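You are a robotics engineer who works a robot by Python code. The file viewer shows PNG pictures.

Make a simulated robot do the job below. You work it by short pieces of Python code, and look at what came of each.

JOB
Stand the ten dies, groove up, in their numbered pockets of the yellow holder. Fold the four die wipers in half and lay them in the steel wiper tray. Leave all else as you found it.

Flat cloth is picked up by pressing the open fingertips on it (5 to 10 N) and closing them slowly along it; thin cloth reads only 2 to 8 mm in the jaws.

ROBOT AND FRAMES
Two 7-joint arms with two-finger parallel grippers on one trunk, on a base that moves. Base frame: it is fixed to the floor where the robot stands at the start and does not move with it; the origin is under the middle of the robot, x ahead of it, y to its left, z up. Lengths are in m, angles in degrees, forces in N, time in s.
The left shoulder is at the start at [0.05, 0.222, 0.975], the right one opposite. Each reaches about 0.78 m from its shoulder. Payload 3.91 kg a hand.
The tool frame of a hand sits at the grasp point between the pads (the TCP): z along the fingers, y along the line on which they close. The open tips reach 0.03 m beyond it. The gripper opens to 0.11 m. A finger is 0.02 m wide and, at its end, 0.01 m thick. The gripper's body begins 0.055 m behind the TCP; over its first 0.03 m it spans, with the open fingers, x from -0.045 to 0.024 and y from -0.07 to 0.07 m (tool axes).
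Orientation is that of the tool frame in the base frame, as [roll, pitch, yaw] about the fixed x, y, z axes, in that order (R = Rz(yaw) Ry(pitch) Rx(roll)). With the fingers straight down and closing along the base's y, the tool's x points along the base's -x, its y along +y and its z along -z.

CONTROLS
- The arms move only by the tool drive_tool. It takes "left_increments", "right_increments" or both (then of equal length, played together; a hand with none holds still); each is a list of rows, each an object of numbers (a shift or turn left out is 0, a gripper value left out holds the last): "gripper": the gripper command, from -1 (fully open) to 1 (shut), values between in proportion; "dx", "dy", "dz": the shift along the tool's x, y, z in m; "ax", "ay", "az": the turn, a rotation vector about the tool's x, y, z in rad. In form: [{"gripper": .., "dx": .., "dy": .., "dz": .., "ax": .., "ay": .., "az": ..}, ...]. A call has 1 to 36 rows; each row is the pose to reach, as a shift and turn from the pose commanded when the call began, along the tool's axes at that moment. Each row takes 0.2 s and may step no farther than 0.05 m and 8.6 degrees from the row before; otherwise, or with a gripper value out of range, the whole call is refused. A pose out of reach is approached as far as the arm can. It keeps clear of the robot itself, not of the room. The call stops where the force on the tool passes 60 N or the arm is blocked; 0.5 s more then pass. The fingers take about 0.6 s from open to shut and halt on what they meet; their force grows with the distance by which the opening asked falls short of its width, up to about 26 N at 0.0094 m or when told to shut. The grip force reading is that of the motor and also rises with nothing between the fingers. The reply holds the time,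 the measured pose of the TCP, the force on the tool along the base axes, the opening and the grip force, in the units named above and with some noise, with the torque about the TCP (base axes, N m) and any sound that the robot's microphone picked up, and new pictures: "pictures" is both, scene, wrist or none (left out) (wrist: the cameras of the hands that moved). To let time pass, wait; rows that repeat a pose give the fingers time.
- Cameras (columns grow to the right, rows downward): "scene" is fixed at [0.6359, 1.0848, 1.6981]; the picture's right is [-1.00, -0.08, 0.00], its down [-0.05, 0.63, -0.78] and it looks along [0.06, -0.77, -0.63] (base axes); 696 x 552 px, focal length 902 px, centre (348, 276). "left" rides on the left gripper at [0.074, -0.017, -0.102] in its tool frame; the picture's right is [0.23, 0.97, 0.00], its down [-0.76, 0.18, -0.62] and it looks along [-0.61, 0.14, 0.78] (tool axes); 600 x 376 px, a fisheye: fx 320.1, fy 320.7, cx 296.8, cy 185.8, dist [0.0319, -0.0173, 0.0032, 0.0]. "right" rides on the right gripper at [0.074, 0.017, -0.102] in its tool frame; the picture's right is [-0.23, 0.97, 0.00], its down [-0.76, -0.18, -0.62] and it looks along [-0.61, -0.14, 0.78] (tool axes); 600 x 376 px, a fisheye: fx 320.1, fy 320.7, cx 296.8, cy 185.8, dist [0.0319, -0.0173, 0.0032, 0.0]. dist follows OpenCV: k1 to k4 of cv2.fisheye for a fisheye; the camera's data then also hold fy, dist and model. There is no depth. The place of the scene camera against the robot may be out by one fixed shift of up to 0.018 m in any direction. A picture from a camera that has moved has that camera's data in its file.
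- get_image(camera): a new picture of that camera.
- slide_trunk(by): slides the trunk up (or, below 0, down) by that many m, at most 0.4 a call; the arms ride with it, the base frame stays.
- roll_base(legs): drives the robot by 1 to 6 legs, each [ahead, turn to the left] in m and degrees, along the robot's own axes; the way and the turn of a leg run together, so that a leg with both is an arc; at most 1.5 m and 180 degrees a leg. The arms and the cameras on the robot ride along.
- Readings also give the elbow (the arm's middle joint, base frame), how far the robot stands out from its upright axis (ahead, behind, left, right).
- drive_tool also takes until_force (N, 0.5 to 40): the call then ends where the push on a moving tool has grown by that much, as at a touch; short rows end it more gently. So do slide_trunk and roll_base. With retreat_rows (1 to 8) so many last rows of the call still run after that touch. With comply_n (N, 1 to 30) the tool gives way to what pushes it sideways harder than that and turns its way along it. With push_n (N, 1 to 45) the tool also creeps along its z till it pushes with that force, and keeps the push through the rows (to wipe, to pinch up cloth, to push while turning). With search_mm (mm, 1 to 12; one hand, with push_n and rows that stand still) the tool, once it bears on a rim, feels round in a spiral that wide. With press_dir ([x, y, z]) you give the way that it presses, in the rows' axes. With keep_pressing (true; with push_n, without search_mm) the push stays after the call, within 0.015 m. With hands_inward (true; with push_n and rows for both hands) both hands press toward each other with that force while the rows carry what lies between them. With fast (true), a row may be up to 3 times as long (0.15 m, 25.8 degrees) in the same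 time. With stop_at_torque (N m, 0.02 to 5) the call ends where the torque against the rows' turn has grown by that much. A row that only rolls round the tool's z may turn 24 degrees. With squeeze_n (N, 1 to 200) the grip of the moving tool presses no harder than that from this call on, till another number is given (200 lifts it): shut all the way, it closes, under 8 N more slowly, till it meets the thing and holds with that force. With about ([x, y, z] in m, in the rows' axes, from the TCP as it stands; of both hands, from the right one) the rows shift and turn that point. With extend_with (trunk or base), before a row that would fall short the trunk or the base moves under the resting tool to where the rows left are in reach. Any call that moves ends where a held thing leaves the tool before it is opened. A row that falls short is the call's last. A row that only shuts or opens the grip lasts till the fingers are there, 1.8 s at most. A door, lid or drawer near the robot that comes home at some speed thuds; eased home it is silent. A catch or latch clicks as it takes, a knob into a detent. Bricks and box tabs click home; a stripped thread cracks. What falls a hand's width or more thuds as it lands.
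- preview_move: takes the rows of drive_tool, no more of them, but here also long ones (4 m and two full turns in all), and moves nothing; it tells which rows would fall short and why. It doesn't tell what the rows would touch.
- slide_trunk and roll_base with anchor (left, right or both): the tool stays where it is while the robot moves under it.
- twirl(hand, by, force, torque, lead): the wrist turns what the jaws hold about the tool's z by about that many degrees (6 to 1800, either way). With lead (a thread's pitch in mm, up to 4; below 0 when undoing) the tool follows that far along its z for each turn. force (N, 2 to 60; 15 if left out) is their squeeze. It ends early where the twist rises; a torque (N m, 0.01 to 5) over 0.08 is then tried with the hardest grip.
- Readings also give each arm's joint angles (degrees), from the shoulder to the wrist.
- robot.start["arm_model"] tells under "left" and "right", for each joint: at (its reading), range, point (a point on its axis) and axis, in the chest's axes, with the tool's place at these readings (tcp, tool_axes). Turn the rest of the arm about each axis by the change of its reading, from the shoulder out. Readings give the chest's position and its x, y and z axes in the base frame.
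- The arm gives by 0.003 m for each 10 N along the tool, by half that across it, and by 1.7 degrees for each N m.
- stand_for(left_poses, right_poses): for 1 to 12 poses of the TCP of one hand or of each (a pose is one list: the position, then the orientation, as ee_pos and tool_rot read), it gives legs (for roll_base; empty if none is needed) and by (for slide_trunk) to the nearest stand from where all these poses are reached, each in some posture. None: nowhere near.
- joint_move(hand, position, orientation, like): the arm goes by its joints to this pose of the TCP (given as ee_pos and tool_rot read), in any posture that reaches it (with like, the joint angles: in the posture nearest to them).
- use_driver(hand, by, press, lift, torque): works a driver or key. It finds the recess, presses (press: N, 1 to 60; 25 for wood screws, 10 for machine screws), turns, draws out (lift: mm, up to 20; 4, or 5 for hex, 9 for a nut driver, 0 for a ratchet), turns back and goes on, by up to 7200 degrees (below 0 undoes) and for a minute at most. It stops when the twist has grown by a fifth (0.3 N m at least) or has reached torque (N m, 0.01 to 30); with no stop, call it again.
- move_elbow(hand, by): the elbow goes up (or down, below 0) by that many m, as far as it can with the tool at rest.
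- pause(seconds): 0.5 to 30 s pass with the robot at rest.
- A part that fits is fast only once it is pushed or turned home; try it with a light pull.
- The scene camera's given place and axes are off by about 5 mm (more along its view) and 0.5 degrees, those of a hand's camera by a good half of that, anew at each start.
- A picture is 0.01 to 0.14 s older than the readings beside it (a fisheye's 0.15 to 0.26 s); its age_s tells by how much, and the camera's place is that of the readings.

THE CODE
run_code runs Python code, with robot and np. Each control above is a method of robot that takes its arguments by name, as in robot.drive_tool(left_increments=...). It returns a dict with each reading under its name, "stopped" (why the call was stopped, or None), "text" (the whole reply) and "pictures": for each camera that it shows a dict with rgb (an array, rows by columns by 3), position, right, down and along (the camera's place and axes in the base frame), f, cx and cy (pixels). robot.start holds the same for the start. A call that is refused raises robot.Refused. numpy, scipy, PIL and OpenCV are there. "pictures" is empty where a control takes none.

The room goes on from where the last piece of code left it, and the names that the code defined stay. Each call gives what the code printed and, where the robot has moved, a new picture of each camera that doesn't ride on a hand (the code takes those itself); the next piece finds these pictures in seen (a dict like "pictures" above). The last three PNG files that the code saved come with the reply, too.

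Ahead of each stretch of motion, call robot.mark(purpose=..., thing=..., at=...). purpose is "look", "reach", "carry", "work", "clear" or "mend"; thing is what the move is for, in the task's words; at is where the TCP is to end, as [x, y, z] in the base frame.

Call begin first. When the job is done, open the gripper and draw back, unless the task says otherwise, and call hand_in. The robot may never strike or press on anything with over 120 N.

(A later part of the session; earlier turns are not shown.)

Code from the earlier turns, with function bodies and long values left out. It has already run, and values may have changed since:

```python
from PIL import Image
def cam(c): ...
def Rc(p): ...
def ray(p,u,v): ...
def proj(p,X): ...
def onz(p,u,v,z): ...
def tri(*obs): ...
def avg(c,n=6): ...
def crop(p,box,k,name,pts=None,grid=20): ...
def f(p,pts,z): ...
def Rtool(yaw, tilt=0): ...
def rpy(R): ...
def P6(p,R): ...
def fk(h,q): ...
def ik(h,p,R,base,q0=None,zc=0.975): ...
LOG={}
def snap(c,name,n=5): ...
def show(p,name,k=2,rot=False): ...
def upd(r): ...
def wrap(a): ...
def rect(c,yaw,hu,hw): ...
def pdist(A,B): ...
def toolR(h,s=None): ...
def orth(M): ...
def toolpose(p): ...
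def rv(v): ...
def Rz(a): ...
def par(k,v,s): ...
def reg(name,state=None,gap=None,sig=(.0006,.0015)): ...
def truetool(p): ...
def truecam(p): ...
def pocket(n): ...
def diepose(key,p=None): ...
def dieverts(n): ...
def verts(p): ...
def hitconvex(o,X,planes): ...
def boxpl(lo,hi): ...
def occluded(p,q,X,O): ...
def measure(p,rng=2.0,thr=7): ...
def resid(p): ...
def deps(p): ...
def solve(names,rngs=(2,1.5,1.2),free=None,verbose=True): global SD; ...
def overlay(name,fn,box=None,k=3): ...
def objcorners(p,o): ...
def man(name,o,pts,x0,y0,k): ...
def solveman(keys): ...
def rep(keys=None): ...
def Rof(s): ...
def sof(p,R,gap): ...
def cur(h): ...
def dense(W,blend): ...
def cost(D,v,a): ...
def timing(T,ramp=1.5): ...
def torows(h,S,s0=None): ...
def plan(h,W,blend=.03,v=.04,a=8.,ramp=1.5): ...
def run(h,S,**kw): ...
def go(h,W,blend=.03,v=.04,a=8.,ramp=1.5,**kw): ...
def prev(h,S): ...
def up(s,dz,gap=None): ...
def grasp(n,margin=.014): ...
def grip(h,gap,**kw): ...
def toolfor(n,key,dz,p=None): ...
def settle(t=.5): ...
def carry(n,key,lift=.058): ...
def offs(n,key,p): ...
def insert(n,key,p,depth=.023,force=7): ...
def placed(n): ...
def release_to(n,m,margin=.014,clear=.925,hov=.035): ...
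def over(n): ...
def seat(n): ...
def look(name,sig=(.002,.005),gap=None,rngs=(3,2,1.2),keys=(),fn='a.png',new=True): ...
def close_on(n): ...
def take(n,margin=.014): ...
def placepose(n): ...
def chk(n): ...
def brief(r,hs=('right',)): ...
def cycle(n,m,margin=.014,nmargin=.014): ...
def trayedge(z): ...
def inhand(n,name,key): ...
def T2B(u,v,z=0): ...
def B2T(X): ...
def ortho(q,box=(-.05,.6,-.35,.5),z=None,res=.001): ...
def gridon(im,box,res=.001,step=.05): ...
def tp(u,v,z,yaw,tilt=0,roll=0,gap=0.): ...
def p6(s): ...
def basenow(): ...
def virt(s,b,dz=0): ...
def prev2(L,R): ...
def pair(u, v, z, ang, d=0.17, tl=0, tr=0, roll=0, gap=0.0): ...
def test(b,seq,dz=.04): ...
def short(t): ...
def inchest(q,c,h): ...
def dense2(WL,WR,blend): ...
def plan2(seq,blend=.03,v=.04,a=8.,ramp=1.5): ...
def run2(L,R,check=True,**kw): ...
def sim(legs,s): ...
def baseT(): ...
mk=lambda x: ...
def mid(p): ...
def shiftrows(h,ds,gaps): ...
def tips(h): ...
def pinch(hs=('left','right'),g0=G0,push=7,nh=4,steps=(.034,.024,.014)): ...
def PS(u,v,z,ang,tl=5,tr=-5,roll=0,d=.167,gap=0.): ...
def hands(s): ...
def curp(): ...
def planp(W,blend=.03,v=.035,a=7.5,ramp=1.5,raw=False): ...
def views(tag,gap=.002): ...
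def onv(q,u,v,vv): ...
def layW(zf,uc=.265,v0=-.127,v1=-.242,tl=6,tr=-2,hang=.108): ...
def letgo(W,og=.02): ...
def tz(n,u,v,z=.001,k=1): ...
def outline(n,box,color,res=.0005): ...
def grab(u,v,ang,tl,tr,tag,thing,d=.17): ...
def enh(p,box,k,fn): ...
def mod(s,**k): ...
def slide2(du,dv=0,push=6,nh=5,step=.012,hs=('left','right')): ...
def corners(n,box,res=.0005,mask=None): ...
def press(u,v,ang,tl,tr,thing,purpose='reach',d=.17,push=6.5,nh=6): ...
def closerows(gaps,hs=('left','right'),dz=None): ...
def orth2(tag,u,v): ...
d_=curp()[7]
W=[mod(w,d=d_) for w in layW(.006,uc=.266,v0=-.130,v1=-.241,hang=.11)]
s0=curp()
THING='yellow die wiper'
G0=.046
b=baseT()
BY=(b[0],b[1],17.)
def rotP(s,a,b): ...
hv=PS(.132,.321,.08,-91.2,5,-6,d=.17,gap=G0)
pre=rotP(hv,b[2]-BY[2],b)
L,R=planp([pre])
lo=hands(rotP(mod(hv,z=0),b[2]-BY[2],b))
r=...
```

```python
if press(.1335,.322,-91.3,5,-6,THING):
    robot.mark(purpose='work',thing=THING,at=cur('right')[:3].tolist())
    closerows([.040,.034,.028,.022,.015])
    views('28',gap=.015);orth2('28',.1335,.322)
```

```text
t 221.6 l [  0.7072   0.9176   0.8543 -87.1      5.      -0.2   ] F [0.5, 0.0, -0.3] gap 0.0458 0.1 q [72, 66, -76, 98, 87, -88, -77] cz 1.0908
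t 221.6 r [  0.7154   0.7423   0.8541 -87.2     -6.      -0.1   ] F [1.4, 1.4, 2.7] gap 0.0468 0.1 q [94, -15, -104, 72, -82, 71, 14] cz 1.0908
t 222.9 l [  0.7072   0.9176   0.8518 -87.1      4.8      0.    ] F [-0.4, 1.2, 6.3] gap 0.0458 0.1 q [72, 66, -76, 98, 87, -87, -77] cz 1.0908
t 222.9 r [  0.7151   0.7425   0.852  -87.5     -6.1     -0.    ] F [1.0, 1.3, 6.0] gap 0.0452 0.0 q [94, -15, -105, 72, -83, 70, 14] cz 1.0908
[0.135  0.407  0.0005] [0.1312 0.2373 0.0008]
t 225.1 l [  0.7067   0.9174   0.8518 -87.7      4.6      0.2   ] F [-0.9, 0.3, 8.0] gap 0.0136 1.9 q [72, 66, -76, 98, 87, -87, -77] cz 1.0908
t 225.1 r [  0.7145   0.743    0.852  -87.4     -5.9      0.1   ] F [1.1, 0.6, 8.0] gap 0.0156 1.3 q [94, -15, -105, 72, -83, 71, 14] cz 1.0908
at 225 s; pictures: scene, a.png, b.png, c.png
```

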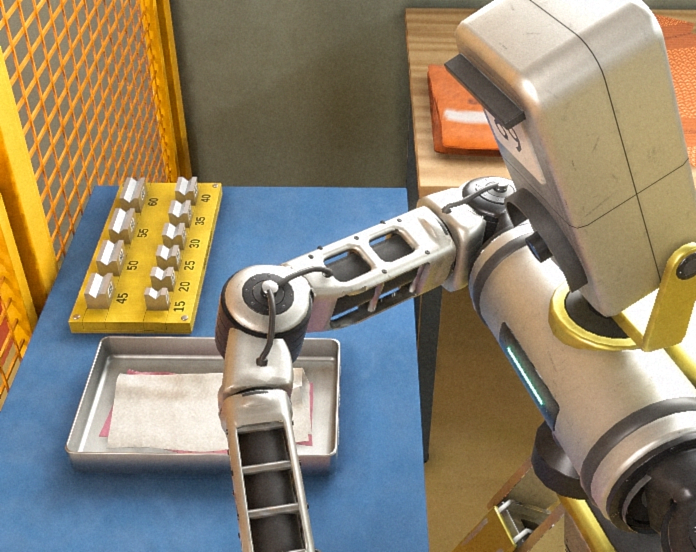

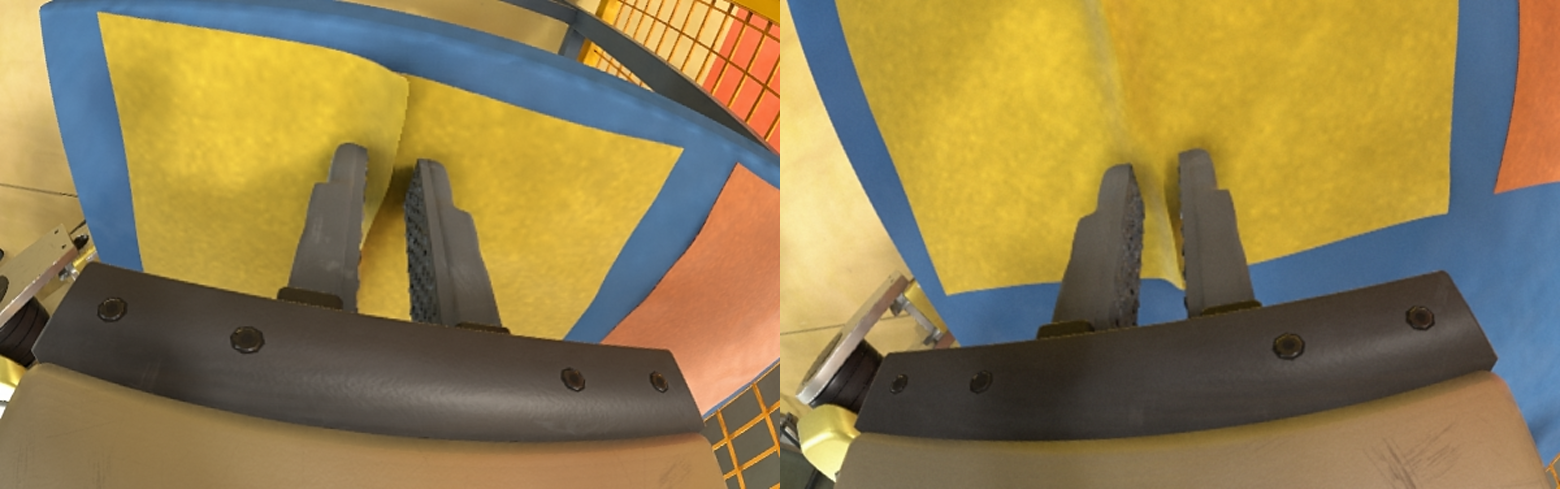

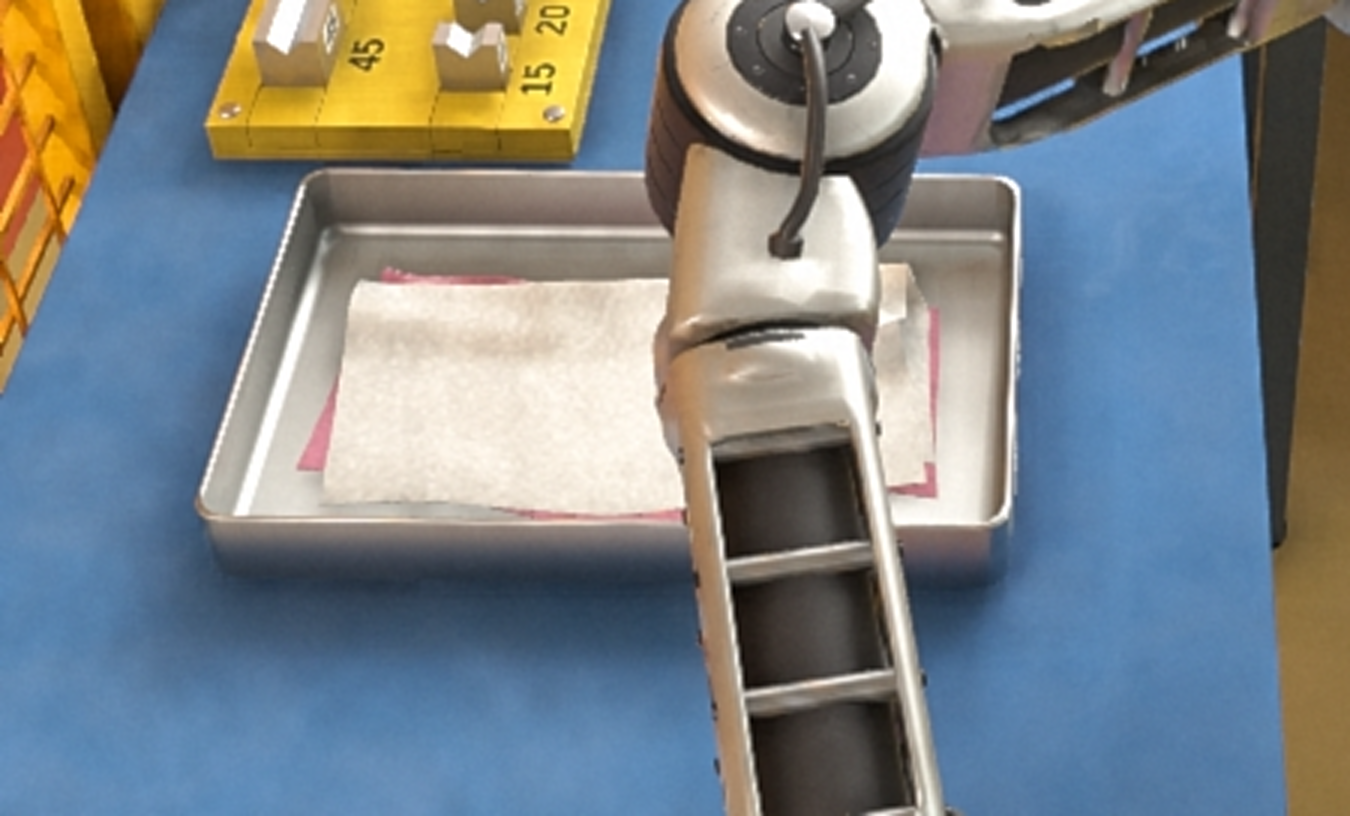

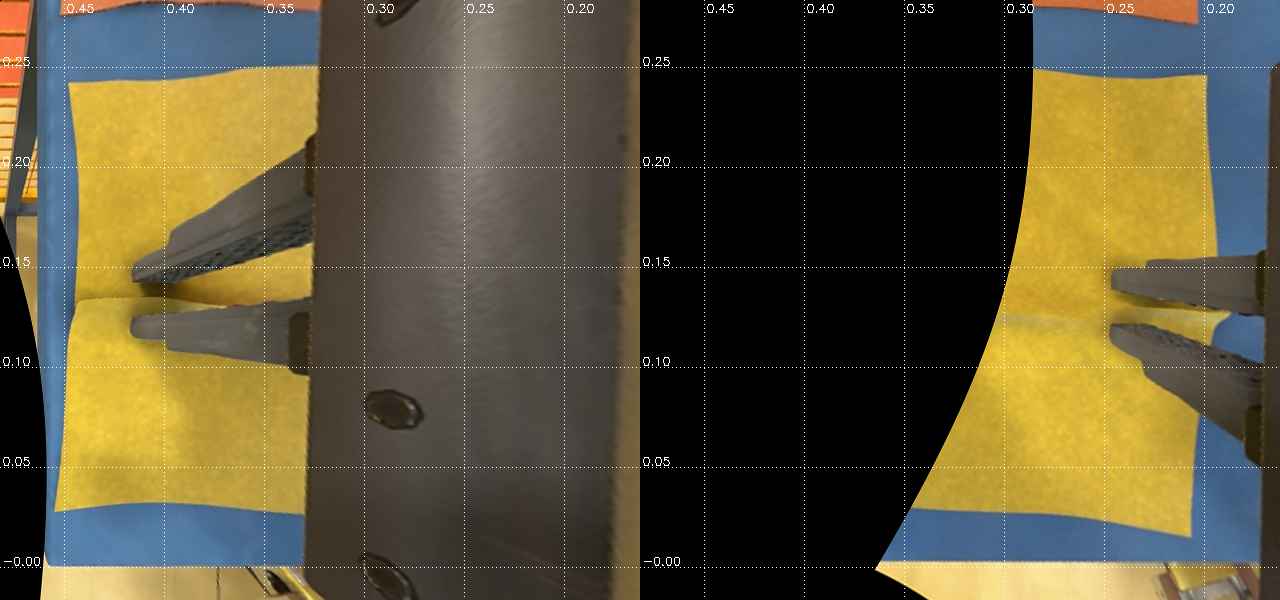

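```python
def finish():
    return run2(*[np.array([up(cur(h),.003,.015),up(cur(h),.003,0.)]) for h in('left','right')],check=False)
finish()
views('29',gap=.002);orth2('29',.1335,.322);print(tips('left'),tips('right'))
```

```text
t 226.0 l [  0.7071   0.9172   0.8523 -87.3      5.      -0.2   ] F [1.1, 1.0, 2.4] gap 0.0018 25.5 q [72, 66, -76, 98, 87, -88, -77] cz 1.0907
t 226.0 r [  0.7153   0.7433   0.8531 -87.4     -6.1      0.1   ] F [2.5, 1.1, 3.1] gap 0.0018 19.6 q [94, -15, -105, 72, -83, 71, 14] cz 1.0907
[0.1347 0.4065 0.001 ] [0.1315 0.2381 0.0019]
at 226 s; pictures: scene, a.png, b.png, c.png
```

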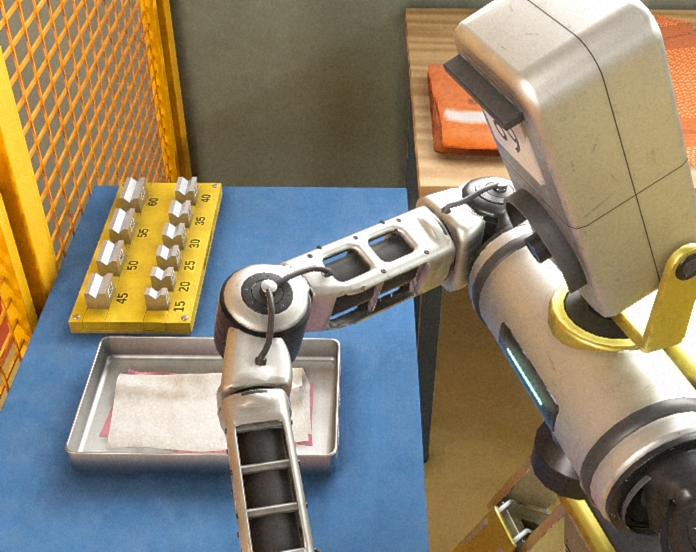

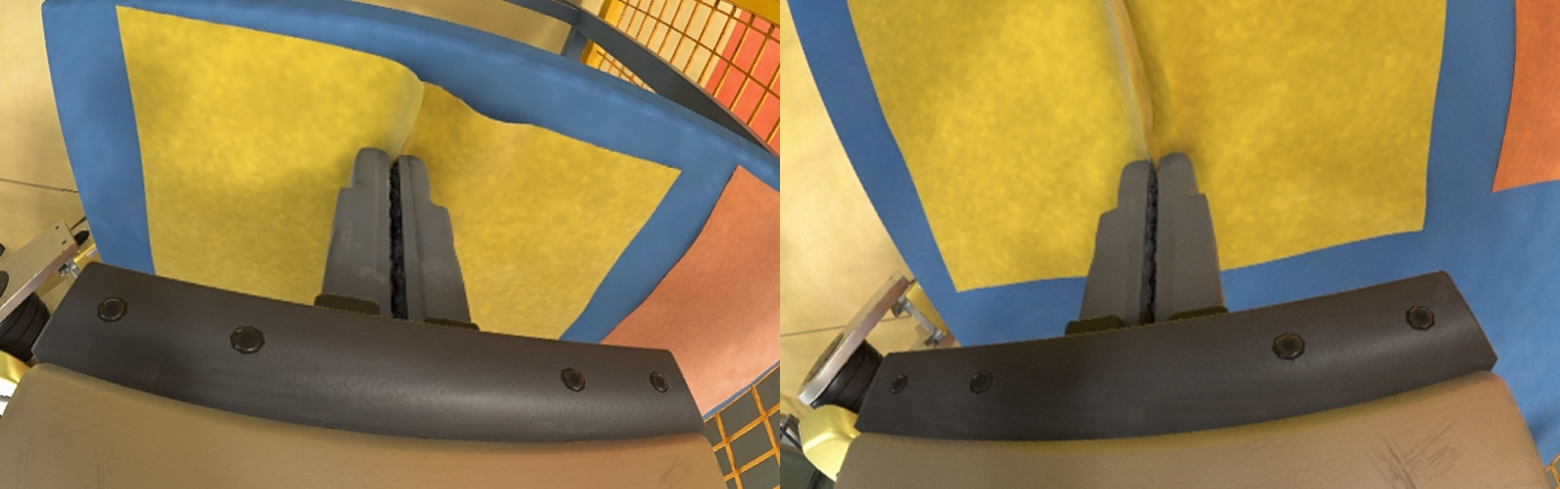

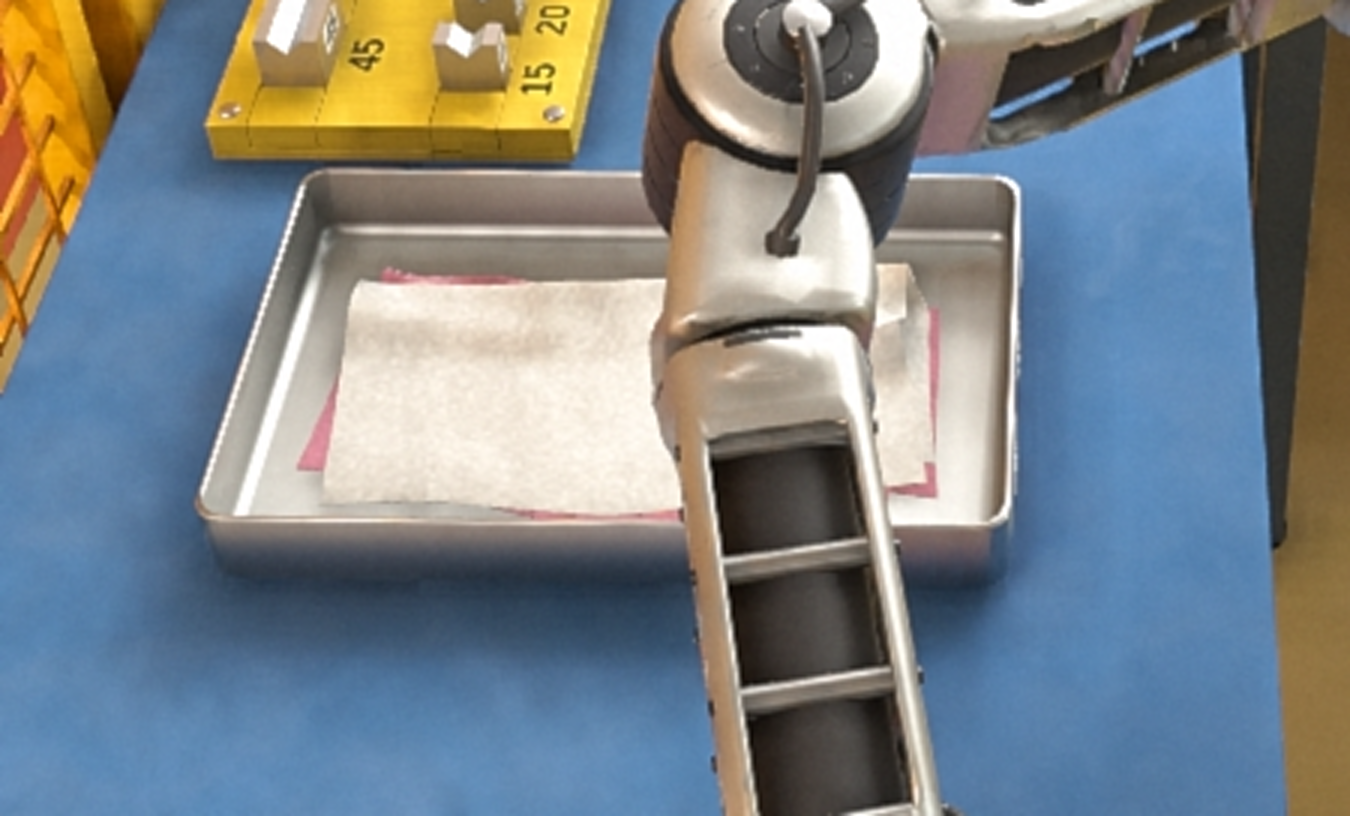

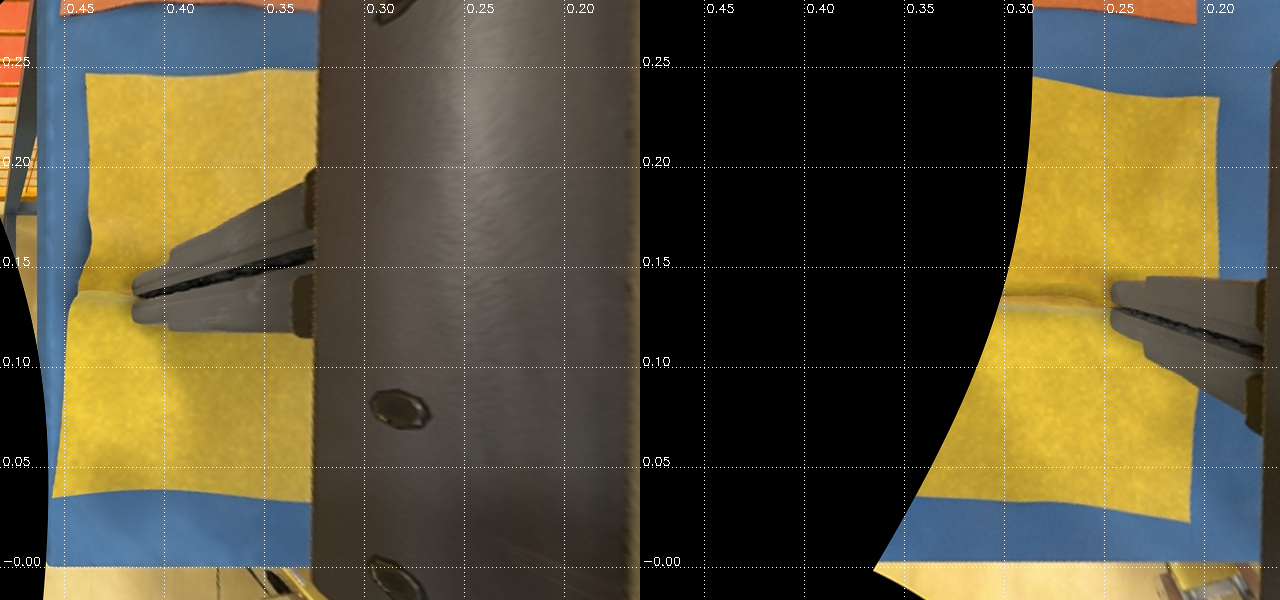

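```python
def to_tray(tag,h=-2.):
    s0=curp();b=baseT()
    rim=PS(.266,-.10,.168,0,tl=8,tr=-2,d=s0[7]); pre=rotP(rim,b[2]-h,b)
    L,R=planp([mod(s0,z=.155,roll=0,v=s0[1]-.01),pre],blend=.04);print(len(L))
    robot.mark(purpose='work',thing=THING,at=R[-1][:3].tolist())
    r=run2(L,R)
    if not r or r['stopped']: return
    robot.mark(purpose='carry',thing=THING,at=hands(rim)[1][:3].tolist())
    r=upd(robot.roll_base(legs=[[0,float(h-b[2])]]));brief(r,('left','right'));print(baseT(),curp())
    views(tag)
to_tray('30')
```

```text
20
t 230.5 l [ 0.7742  0.5324  1.0183 22.8     8.4     0.1   ] F [3.4, 1.2, 0.3] gap 0.0016 26.0 q [102, 6, -80, 100, 96, -100, 96] cz 1.0907
t 230.5 r [ 0.9344  0.6005  1.0189 22.8    -2.2    -0.2   ] F [-0.9, 1.2, 0.3] gap 0.0018 19.3 q [102, 7, -88, 55, -80, 102, -132] cz 1.0907
t 232.3 l [0.7833 0.4127 1.0185 3.5    8.3    0.1   ] F [3.3, 0.8, 1.1] gap 0.0016 25.8 q [102, 7, -80, 100, 96, -100, 96] cz 1.0907
t 232.3 r [ 0.9571  0.4238  1.0188  3.5    -2.2    -0.2   ] F [-1.3, -0.2, 1.8] gap 0.0018 20.0 q [102, 7, -88, 55, -80, 102, -133] cz 1.0907
[-0.1816 -0.0408 -2.022 ] [ 0.2656 -0.0997  0.1674 -0.2424  8.3    -2.2    -0.05    0.1689  0.    ]
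at 234 s; pictures: scene, a.png, b.png
```

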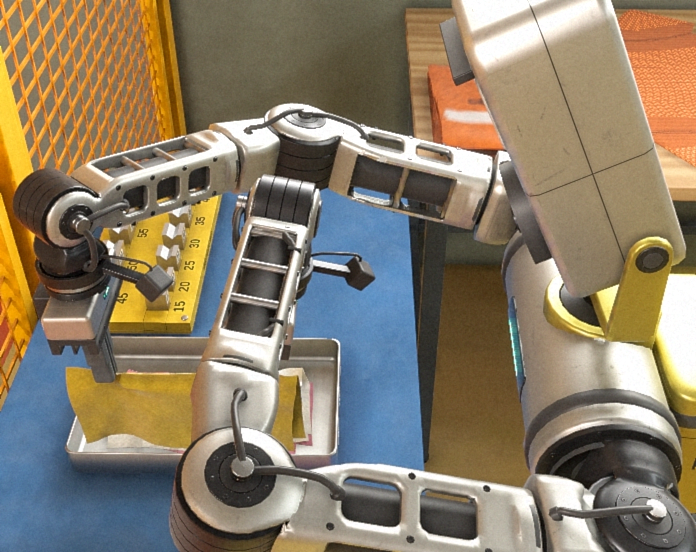

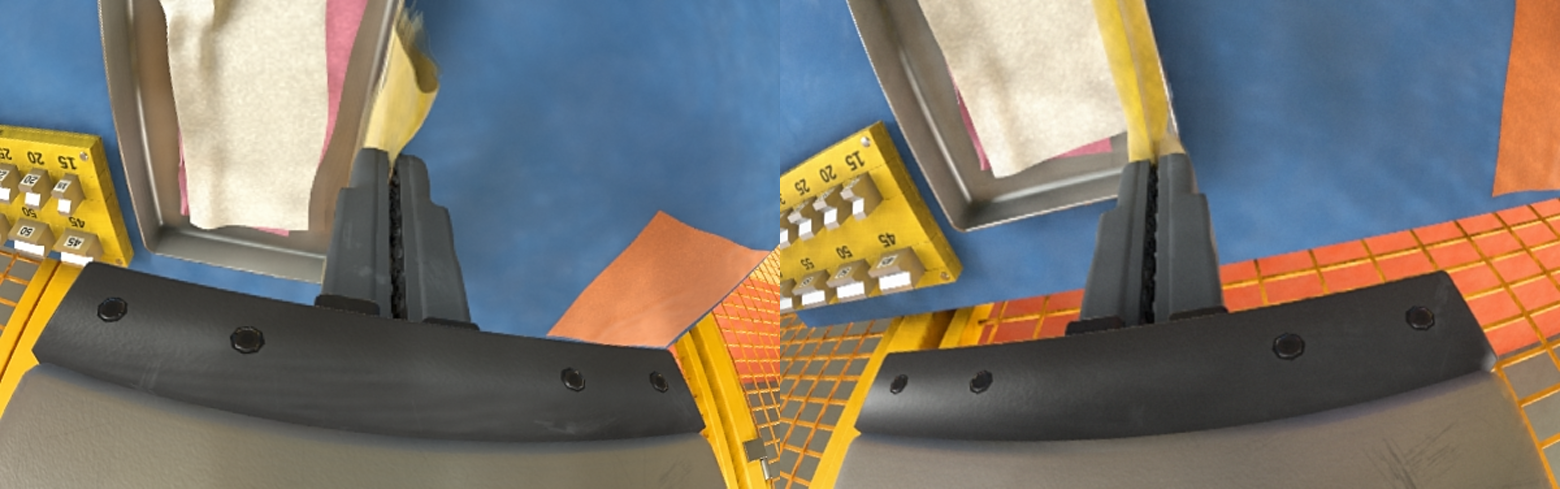

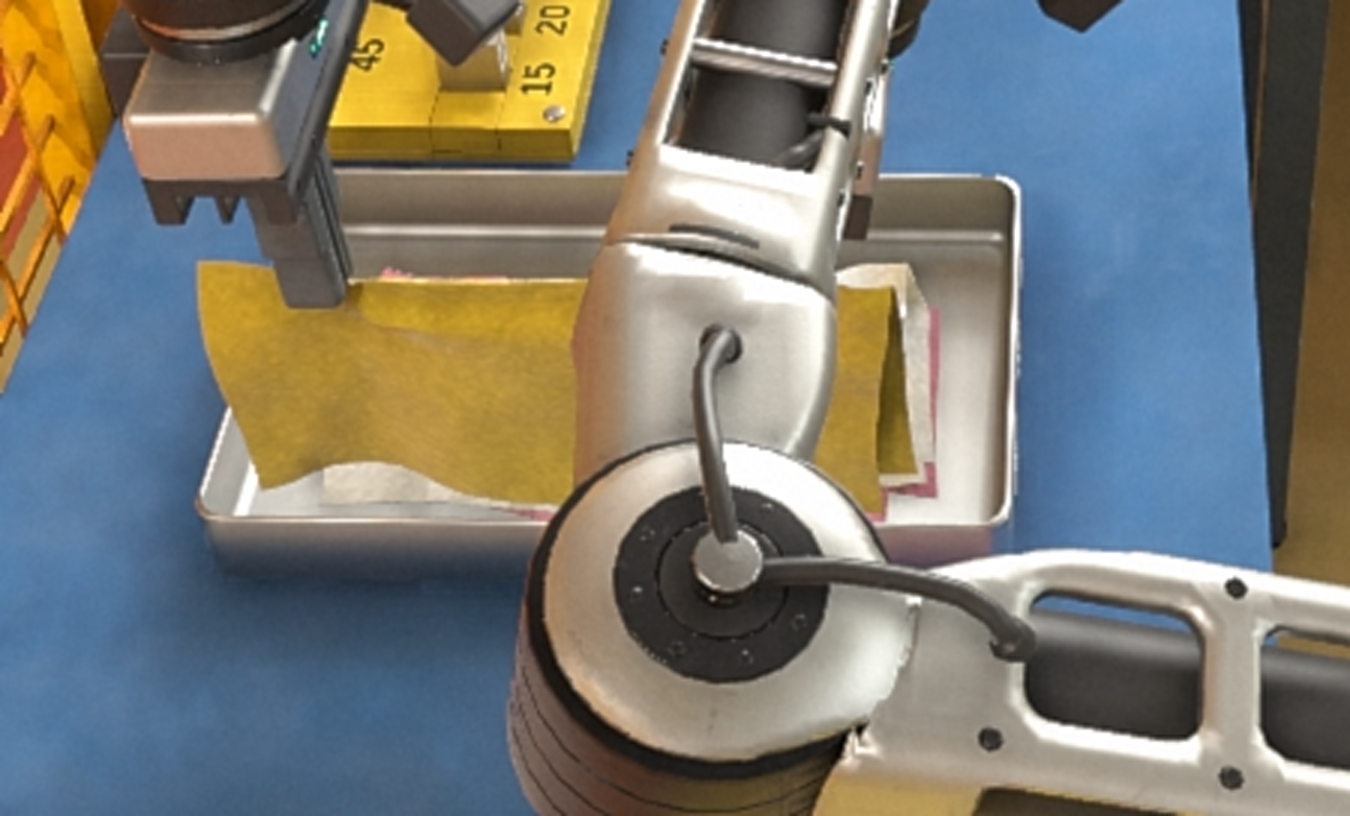

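```python
d_=curp()[7]
W=[mod(w,d=d_) for w in layW(.010,uc=.264,v0=-.132,v1=-.241,hang=.11)]
L,R=planp(W,blend=.03,v=.018);print(len(L))
robot.mark(purpose='carry',thing=THING,at=R[-1][:3].tolist())
r=run2(L,R)
if r: views('31');print(curp())
```

```text
14
t 236.9 l [ 0.7926  0.271   0.8662  3.7     6.     -0.    ] F [1.8, 1.0, 2.2] gap 0.0016 25.7 q [88, -21, -95, 68, 84, -86, 92] cz 1.0868
t 236.9 r [ 0.9641  0.2826  0.8667  3.8    -2.     -0.2   ] F [-1.3, 1.8, 2.2] gap 0.0018 19.6 q [88, 31, -93, 72, -89, 87, -140] cz 1.0868
[ 0.2637 -0.2414  0.0152 -0.0116  6.     -2.     -0.1     0.1678  0.    ]
at 237 s; pictures: scene, a.png, b.png
```

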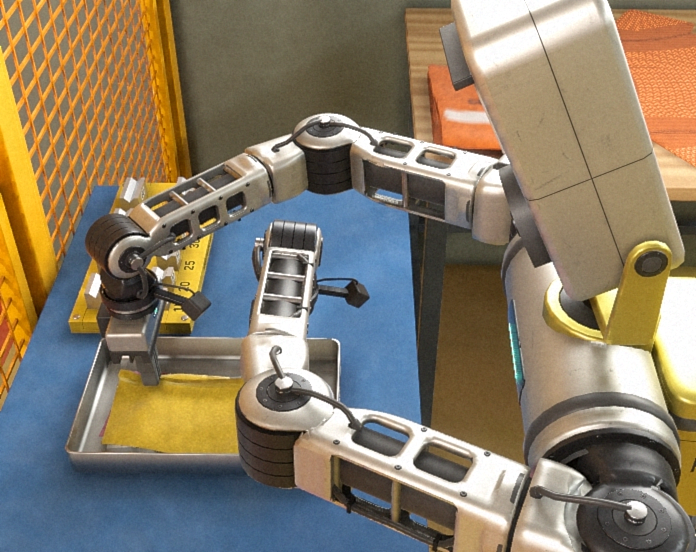

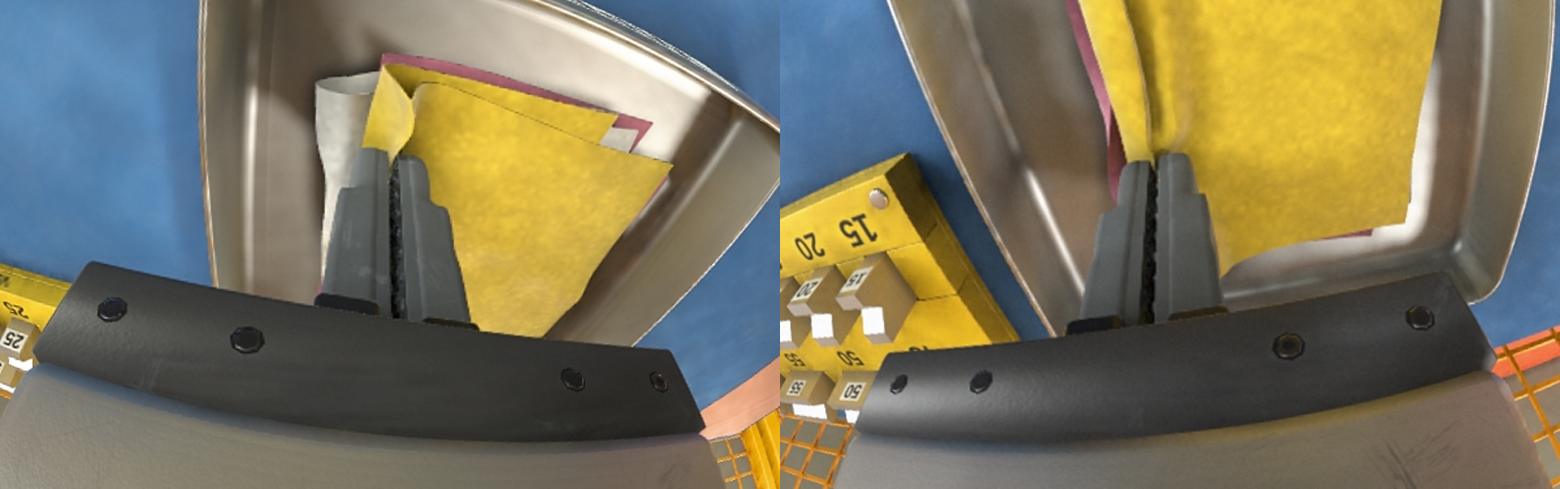

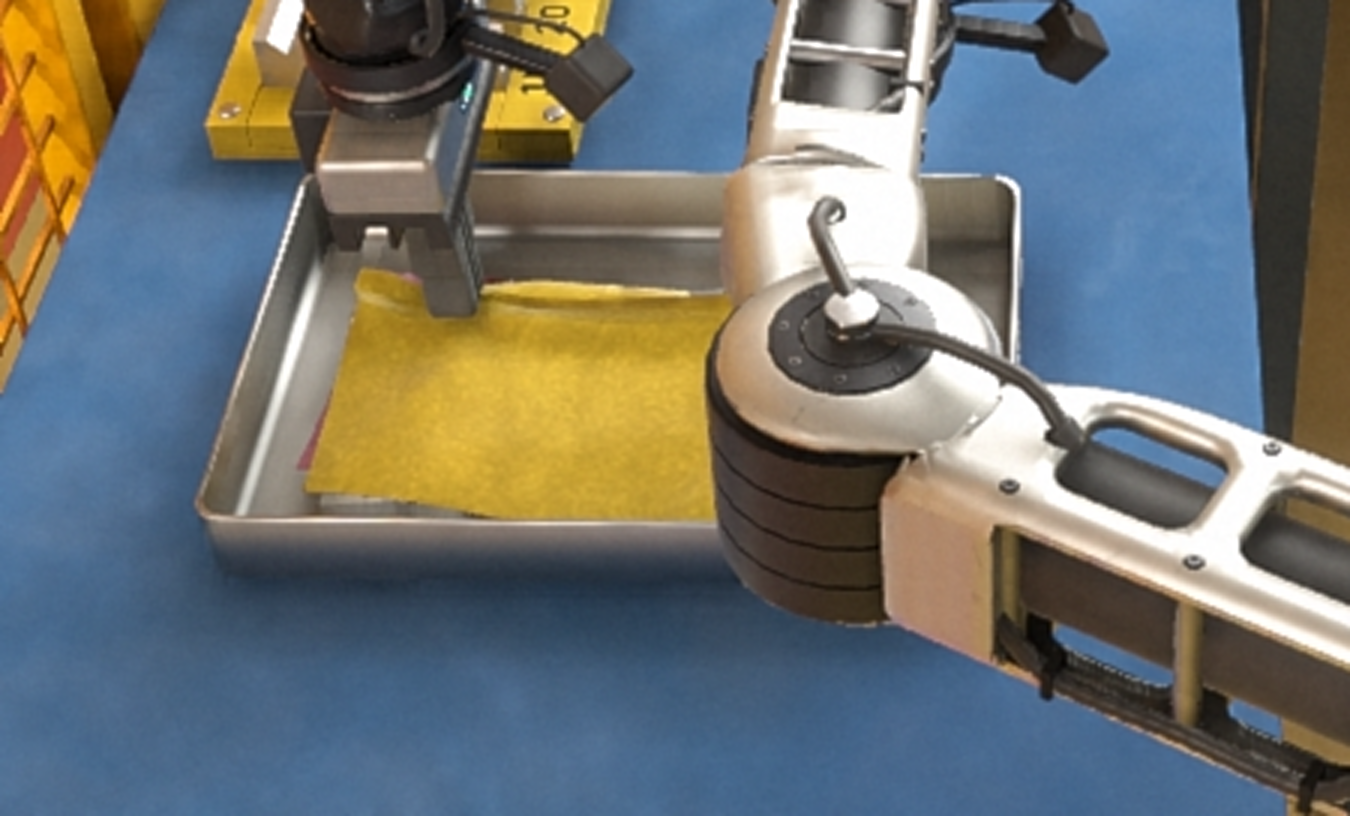

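```python
print(curp(), baseT())
```

```text
[ 0.2637 -0.2414  0.0152 -0.0116  6.     -2.     -0.1     0.1678  0.    ] [-0.1816 -0.0408 -2.0449]
at 237 s; pictures: none, as the robot has not moved
```

```python
r=letgo(None)
s0=curp()
W=[mod(s0,z=.06,v=s0[1]+.002,gap=.024),mod(s0,z=.12,v=s0[1]+.01,gap=.03)]
L,R=planp(W,blend=.02,v=.03)
robot.mark(purpose='clear',thing=THING,at=R[-1][:3].tolist())
r=run2(L,R)
views('y_done',gap=.03)
crop(LOG['sy_done'],(0,0,696,552),1.6,'c.png',grid=0)
print(curp(),baseT())
```

```text
t 237.4 l [ 0.7922  0.2707  0.8682  3.7     6.     -0.    ] F [0.9, -0.1, 1.8] gap 0.0196 0.0 q [88, -21, -94, 68, 84, -86, 92] cz 1.0868
t 237.4 r [ 0.9649  0.2826  0.8682  3.8    -1.9    -0.2   ] F [-0.2, 1.6, 1.2] gap 0.0198 0.0 q [89, 31, -93, 72, -89, 88, -140] cz 1.0868
t 238.8 l [0.791  0.281  0.9718 4.1    6.     0.    ] F [0.4, -0.4, 1.5] gap 0.0288 0.0 q [99, -19, -84, 70, 91, -96, 91] cz 1.0879
t 238.8 r [ 0.9638  0.2923  0.9724  3.7    -1.9    -0.2   ] F [1.8, 1.1, -1.1] gap 0.029 0.0 q [98, 29, -90, 70, -83, 98, -140] cz 1.0879
[ 0.2635 -0.2315  0.1208 -0.149   6.     -1.9    -0.1     0.1692  0.03  ] [-0.1818 -0.0409 -2.0506]
at 239 s; pictures: scene, a.png, b.png, c.png
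```

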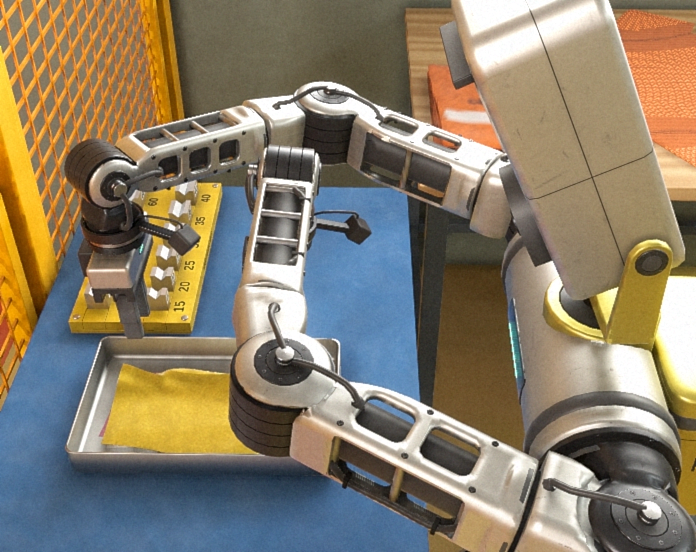

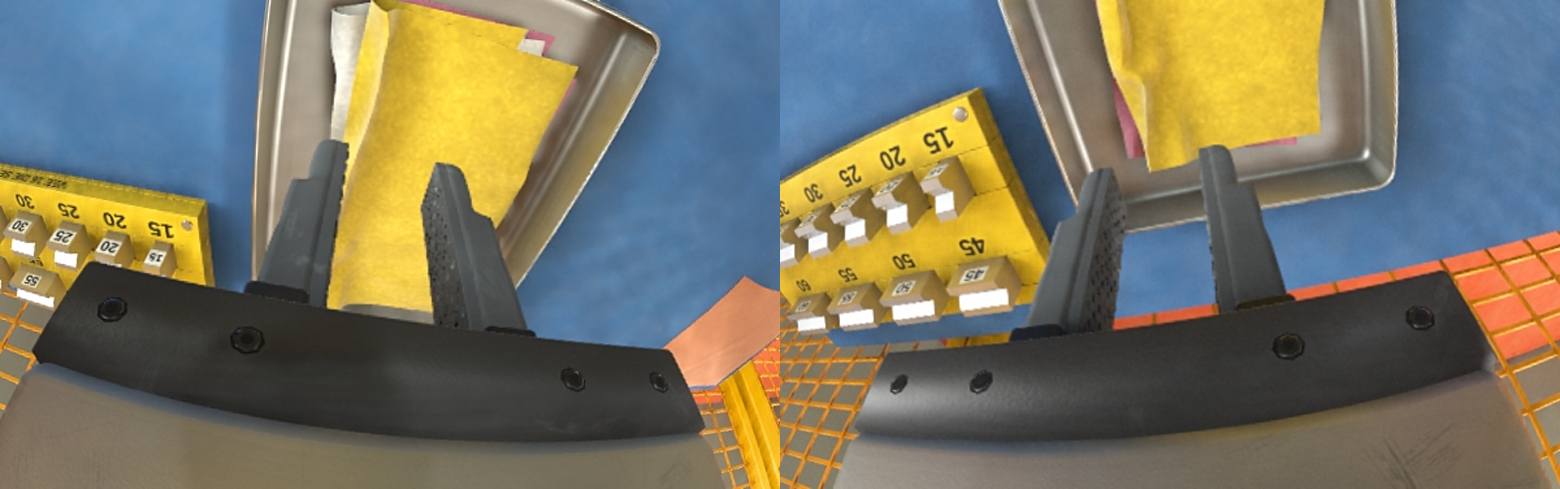

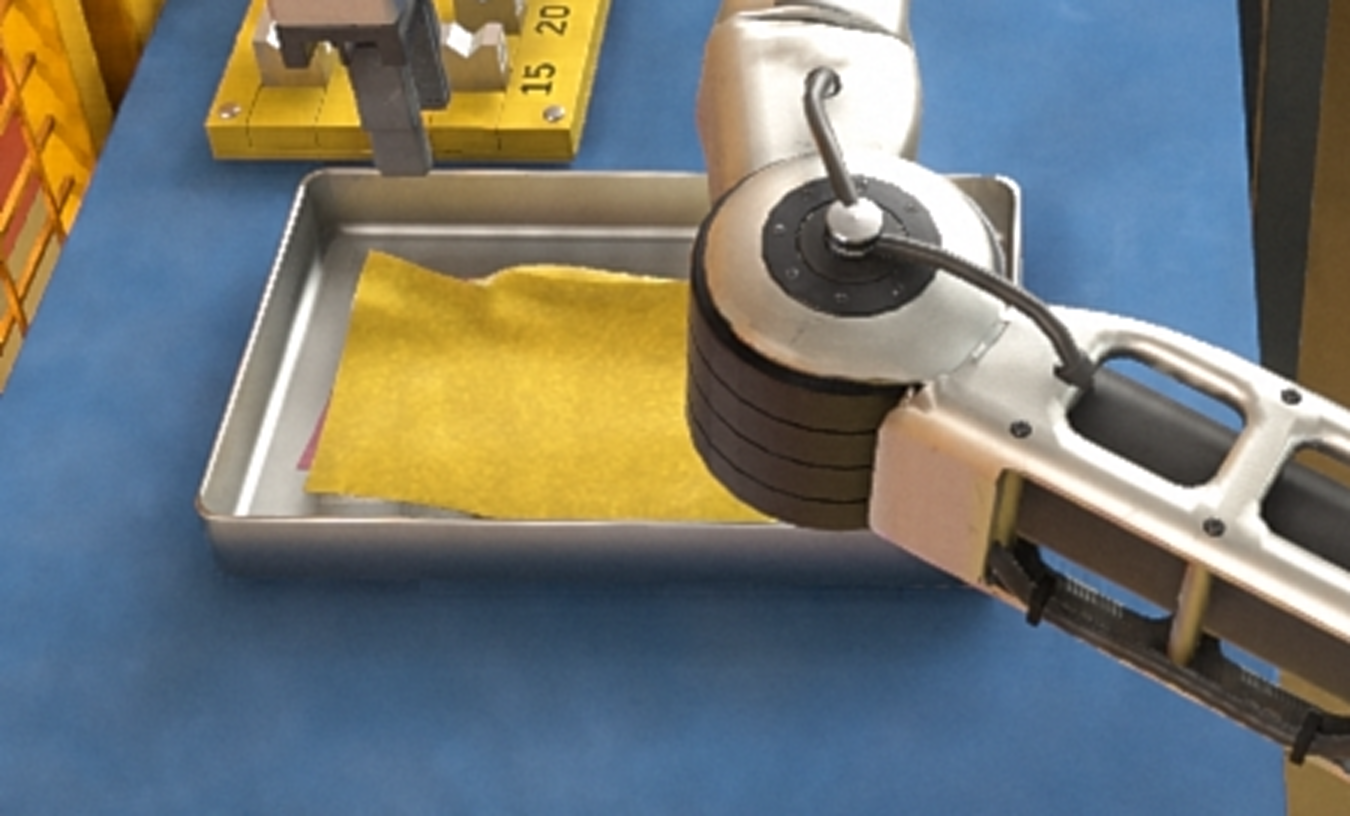

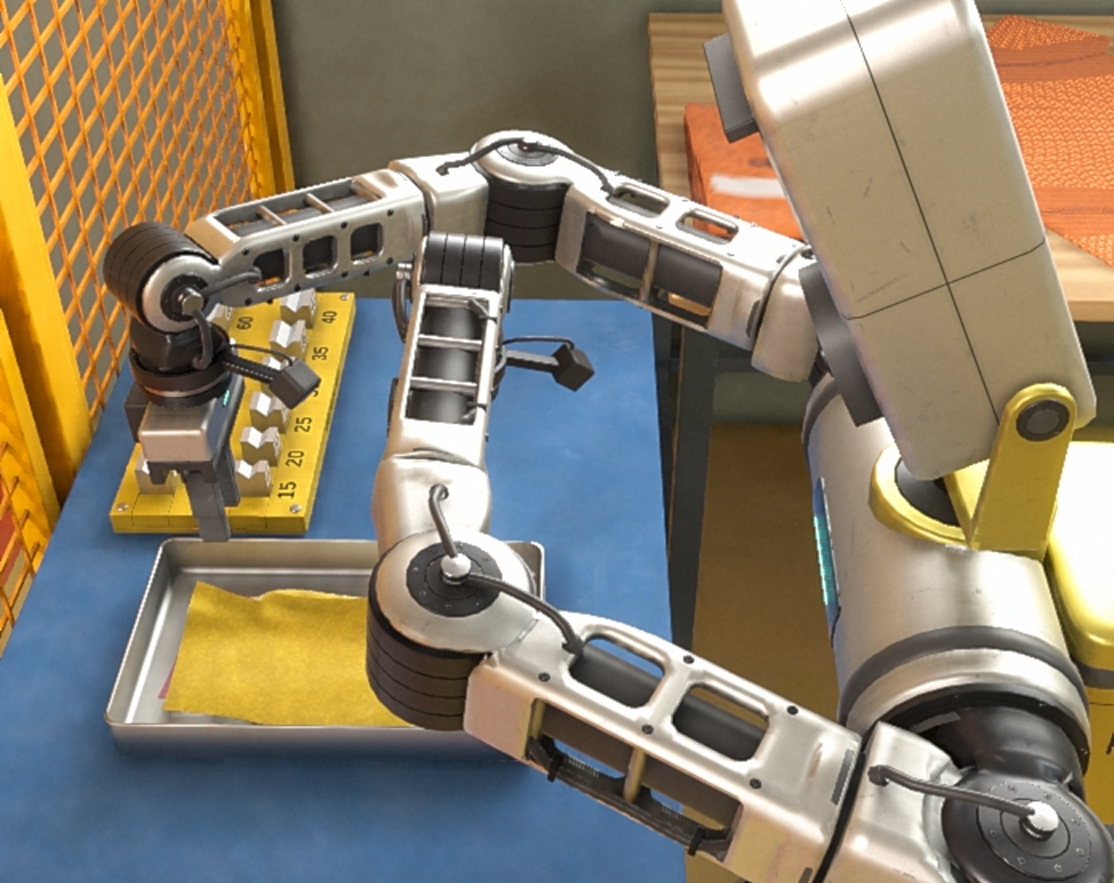

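```python
b=baseT()
for hd in (17,21,25):
  for (u,tl,tr,roll,d) in ((.305,5,-6,0,.17),(.305,5,-6,15,.17),(.305,5,-6,-15,.17),(.305,5,-20,0,.17),(.305,5,15,0,.17),(.305,10,-6,0,.14)):
    s=PS(u,.322,.0,-91.3,tl,tr,roll,d=d,gap=G0)
    pre=rotP(s,b[2]-hd,b)
    l,r=hands(pre)
    lm,rm=hands(mod(rotP(PS(.132,.321,.08,-91.2,5,-6,d=.17,gap=G0),b[2]-hd,b)))
    try:
        t=prev2(np.array([lm,l]),np.array([rm,r]))
    except robot.Refused as e: t='REF '+str(e)
    print(hd,(u,tl,tr,roll,d),short(t)[:300])
```

```text
17 (0.305, 5, -6, 0, 0.17) right hand would fall short: row 2 (row 2: joint 2 at its end (1 is at the shoulder); short by 0.005 m and 0.0 degrees; no clear p
17 (0.305, 5, -6, 15, 0.17) OK
17 (0.305, 5, -6, -15, 0.17) left hand would fall short: row 2 (row 2: the arm is stretched; short by 0.026 m and 2.0 degrees; no clear posture reaches the las | right hand would fall short: row 2 (row 2: joint 2 at its end (1 is at the shoulder); short by 0.05 m and 4.0 degrees; no clear po
17 (0.305, 5, -20, 0, 0.17) OK
17 (0.305, 5, 15, 0, 0.17) right hand would fall short: row 2 (row 2: joint 2 at its end (1 is at the shoulder); short by 0.097 m and 12.0 degrees; no clear 
17 (0.305, 10, -6, 0, 0.14) right hand would fall short: row 2 (row 2: joint 2 at its end (1 is at the shoulder); short by 0.028 m and 0.0 degrees; no clear p
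21 (0.305, 5, -6, 0, 0.17) OK
21 (0.305, 5, -6, 15, 0.17) OK
21 (0.305, 5, -6, -15, 0.17) left hand would fall short: row 2 (row 2: the arm is stretched; short by 0.04 m and 3.0 degrees; no clear posture reaches the last | right hand would fall short: row 2 (row 2: joint 2 at its end (1 is at the shoulder); short by 0.028 m and 2.0 degrees; no clear p
21 (0.305, 5, -20, 0, 0.17) OK
21 (0.305, 5, 15, 0, 0.17) right hand would fall short: row 2 (row 2: joint 2 at its end (1 is at the shoulder); short by 0.068 m and 8.0 degrees; no clear p
21 (0.305, 10, -6, 0, 0.14) OK
25 (0.305, 5, -6, 0, 0.17) left hand would fall short: row 2 (row 2: the arm is stretched; short by 0.008 m and 0.0 degrees; no clear posture reaches the las
25 (0.305, 5, -6, 15, 0.17) OK
25 (0.305, 5, -6, -15, 0.17) left hand would fall short: row 2 (row 2: the arm is stretched; short by 0.055 m and 5.0 degrees; no clear posture reaches the las | right hand would fall short: row 2 (row 2: the arm is stretched; short by 0.009 m and 1.0 degrees; no clear posture reaches the la
25 (0.305, 5, -20, 0, 0.17) left hand would fall short: row 2 (row 2: the arm is stretched; short by 0.008 m and 0.0 degrees; no clear posture reaches the las
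25 (0.305, 5, 15, 0, 0.17) left hand would fall short: row 2 (row 2: the arm is stretched; short by 0.008 m and 0.0 degrees; no clear posture reaches the las | right hand would fall short: row 2 (row 2: joint 2 at its end (1 is at the shoulder); short by 0.043 m and 5.0 degrees; no clear p
25 (0.305, 10, -6, 0, 0.14) left hand would fall short: row 2 (row 2: the arm is stretched; short by 0.011 m and 0.0 degrees; no clear posture reaches the las
at 239 s; pictures: scene
```

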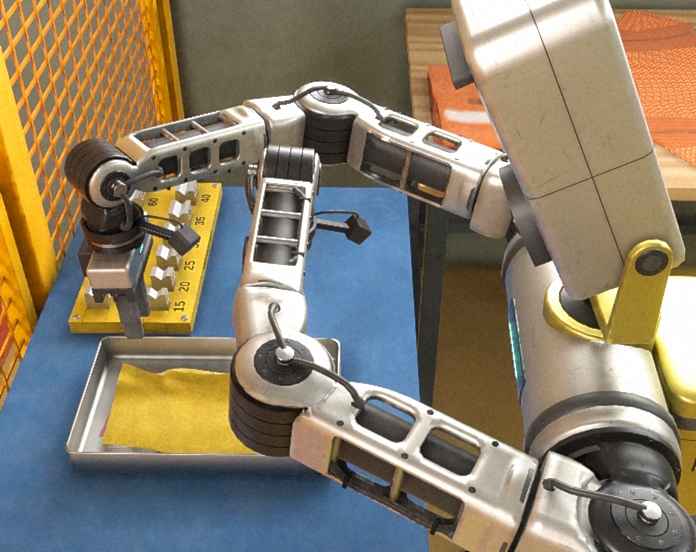

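```python
print(list(LOG.keys()))
ks=[k for k in LOG if k[0] in 'lr' and ('y' in k)]
print(ks)
ims=[LOG[k]['rgb'] for k in ks[:6]]
while len(ims)%2: ims.append(np.zeros_like(ims[0]))
Image.fromarray(np.vstack([np.hstack(ims[i:i+2]) for i in range(0,len(ims),2)])).save('a.png')
```

```text
['r1', 'l1', 's1', 'r2', 'l2', 's2', 's0', 'r3', 'l3', 's3', 'a45', 's4', 'g45', 'tmp', 'tmp2', 'tmp3', 'g45b', 'g45c', 'c45', 'o45', 'i45', 'a60', 'g60', 'c60', 'o60', 'i60', 'a55', 'g55', 'c55', 'o55', 'i55', 'a50', 'g50', 'c50', 'o50', 'i50', 'a40', 'g40', 'c40', 'o40', 'i40', 'a35', 'g35', 'c35', 'o35', 'i35', 'a30', 'g30', 'c30', 'o30', 'i30', 'a25', 'g25', 'c25', 'o25', 'i25', 'a20', 'g20', 'c20', 'o20', 'i20', 'a15', 'g15', 'c15', 'o15', 'i15', 's5', 'l6', 'r6', 'l7', 'l8', 'r8', 'r9', 'l9', 's9', 'r10', 'l10', 's10', 'r11', 'l11', 'r12', 'l13', 'r13', 's13', 'l14', 'r14', 's14', 'l15', 'r15', 's15', 'l16', 'r16', 's16', 'l17', 'r17', 's17', 'l18', 'r18', 's18', 'l19', 'r19', 's19', 'l20', 'r20', 's20', 'l21', 'r21', 's21', 'l22', 'r22', 's22', 'l23', 'r23', 's23', 'l24', 'r24', 's24', 'l25', 'r25', 's25', 'l26', 'r26', 's26', 'l27', 'r27', 's27', 'l28', 'r28', 's28', 'l29', 'r29', 's29', 'l30', 'r30', 's30', 'l31', 'r31', 's31', 'ly_done', 'ry_done', 'sy_done']
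['ly_done', 'ry_done']
at 239 s; pictures: a.png
```

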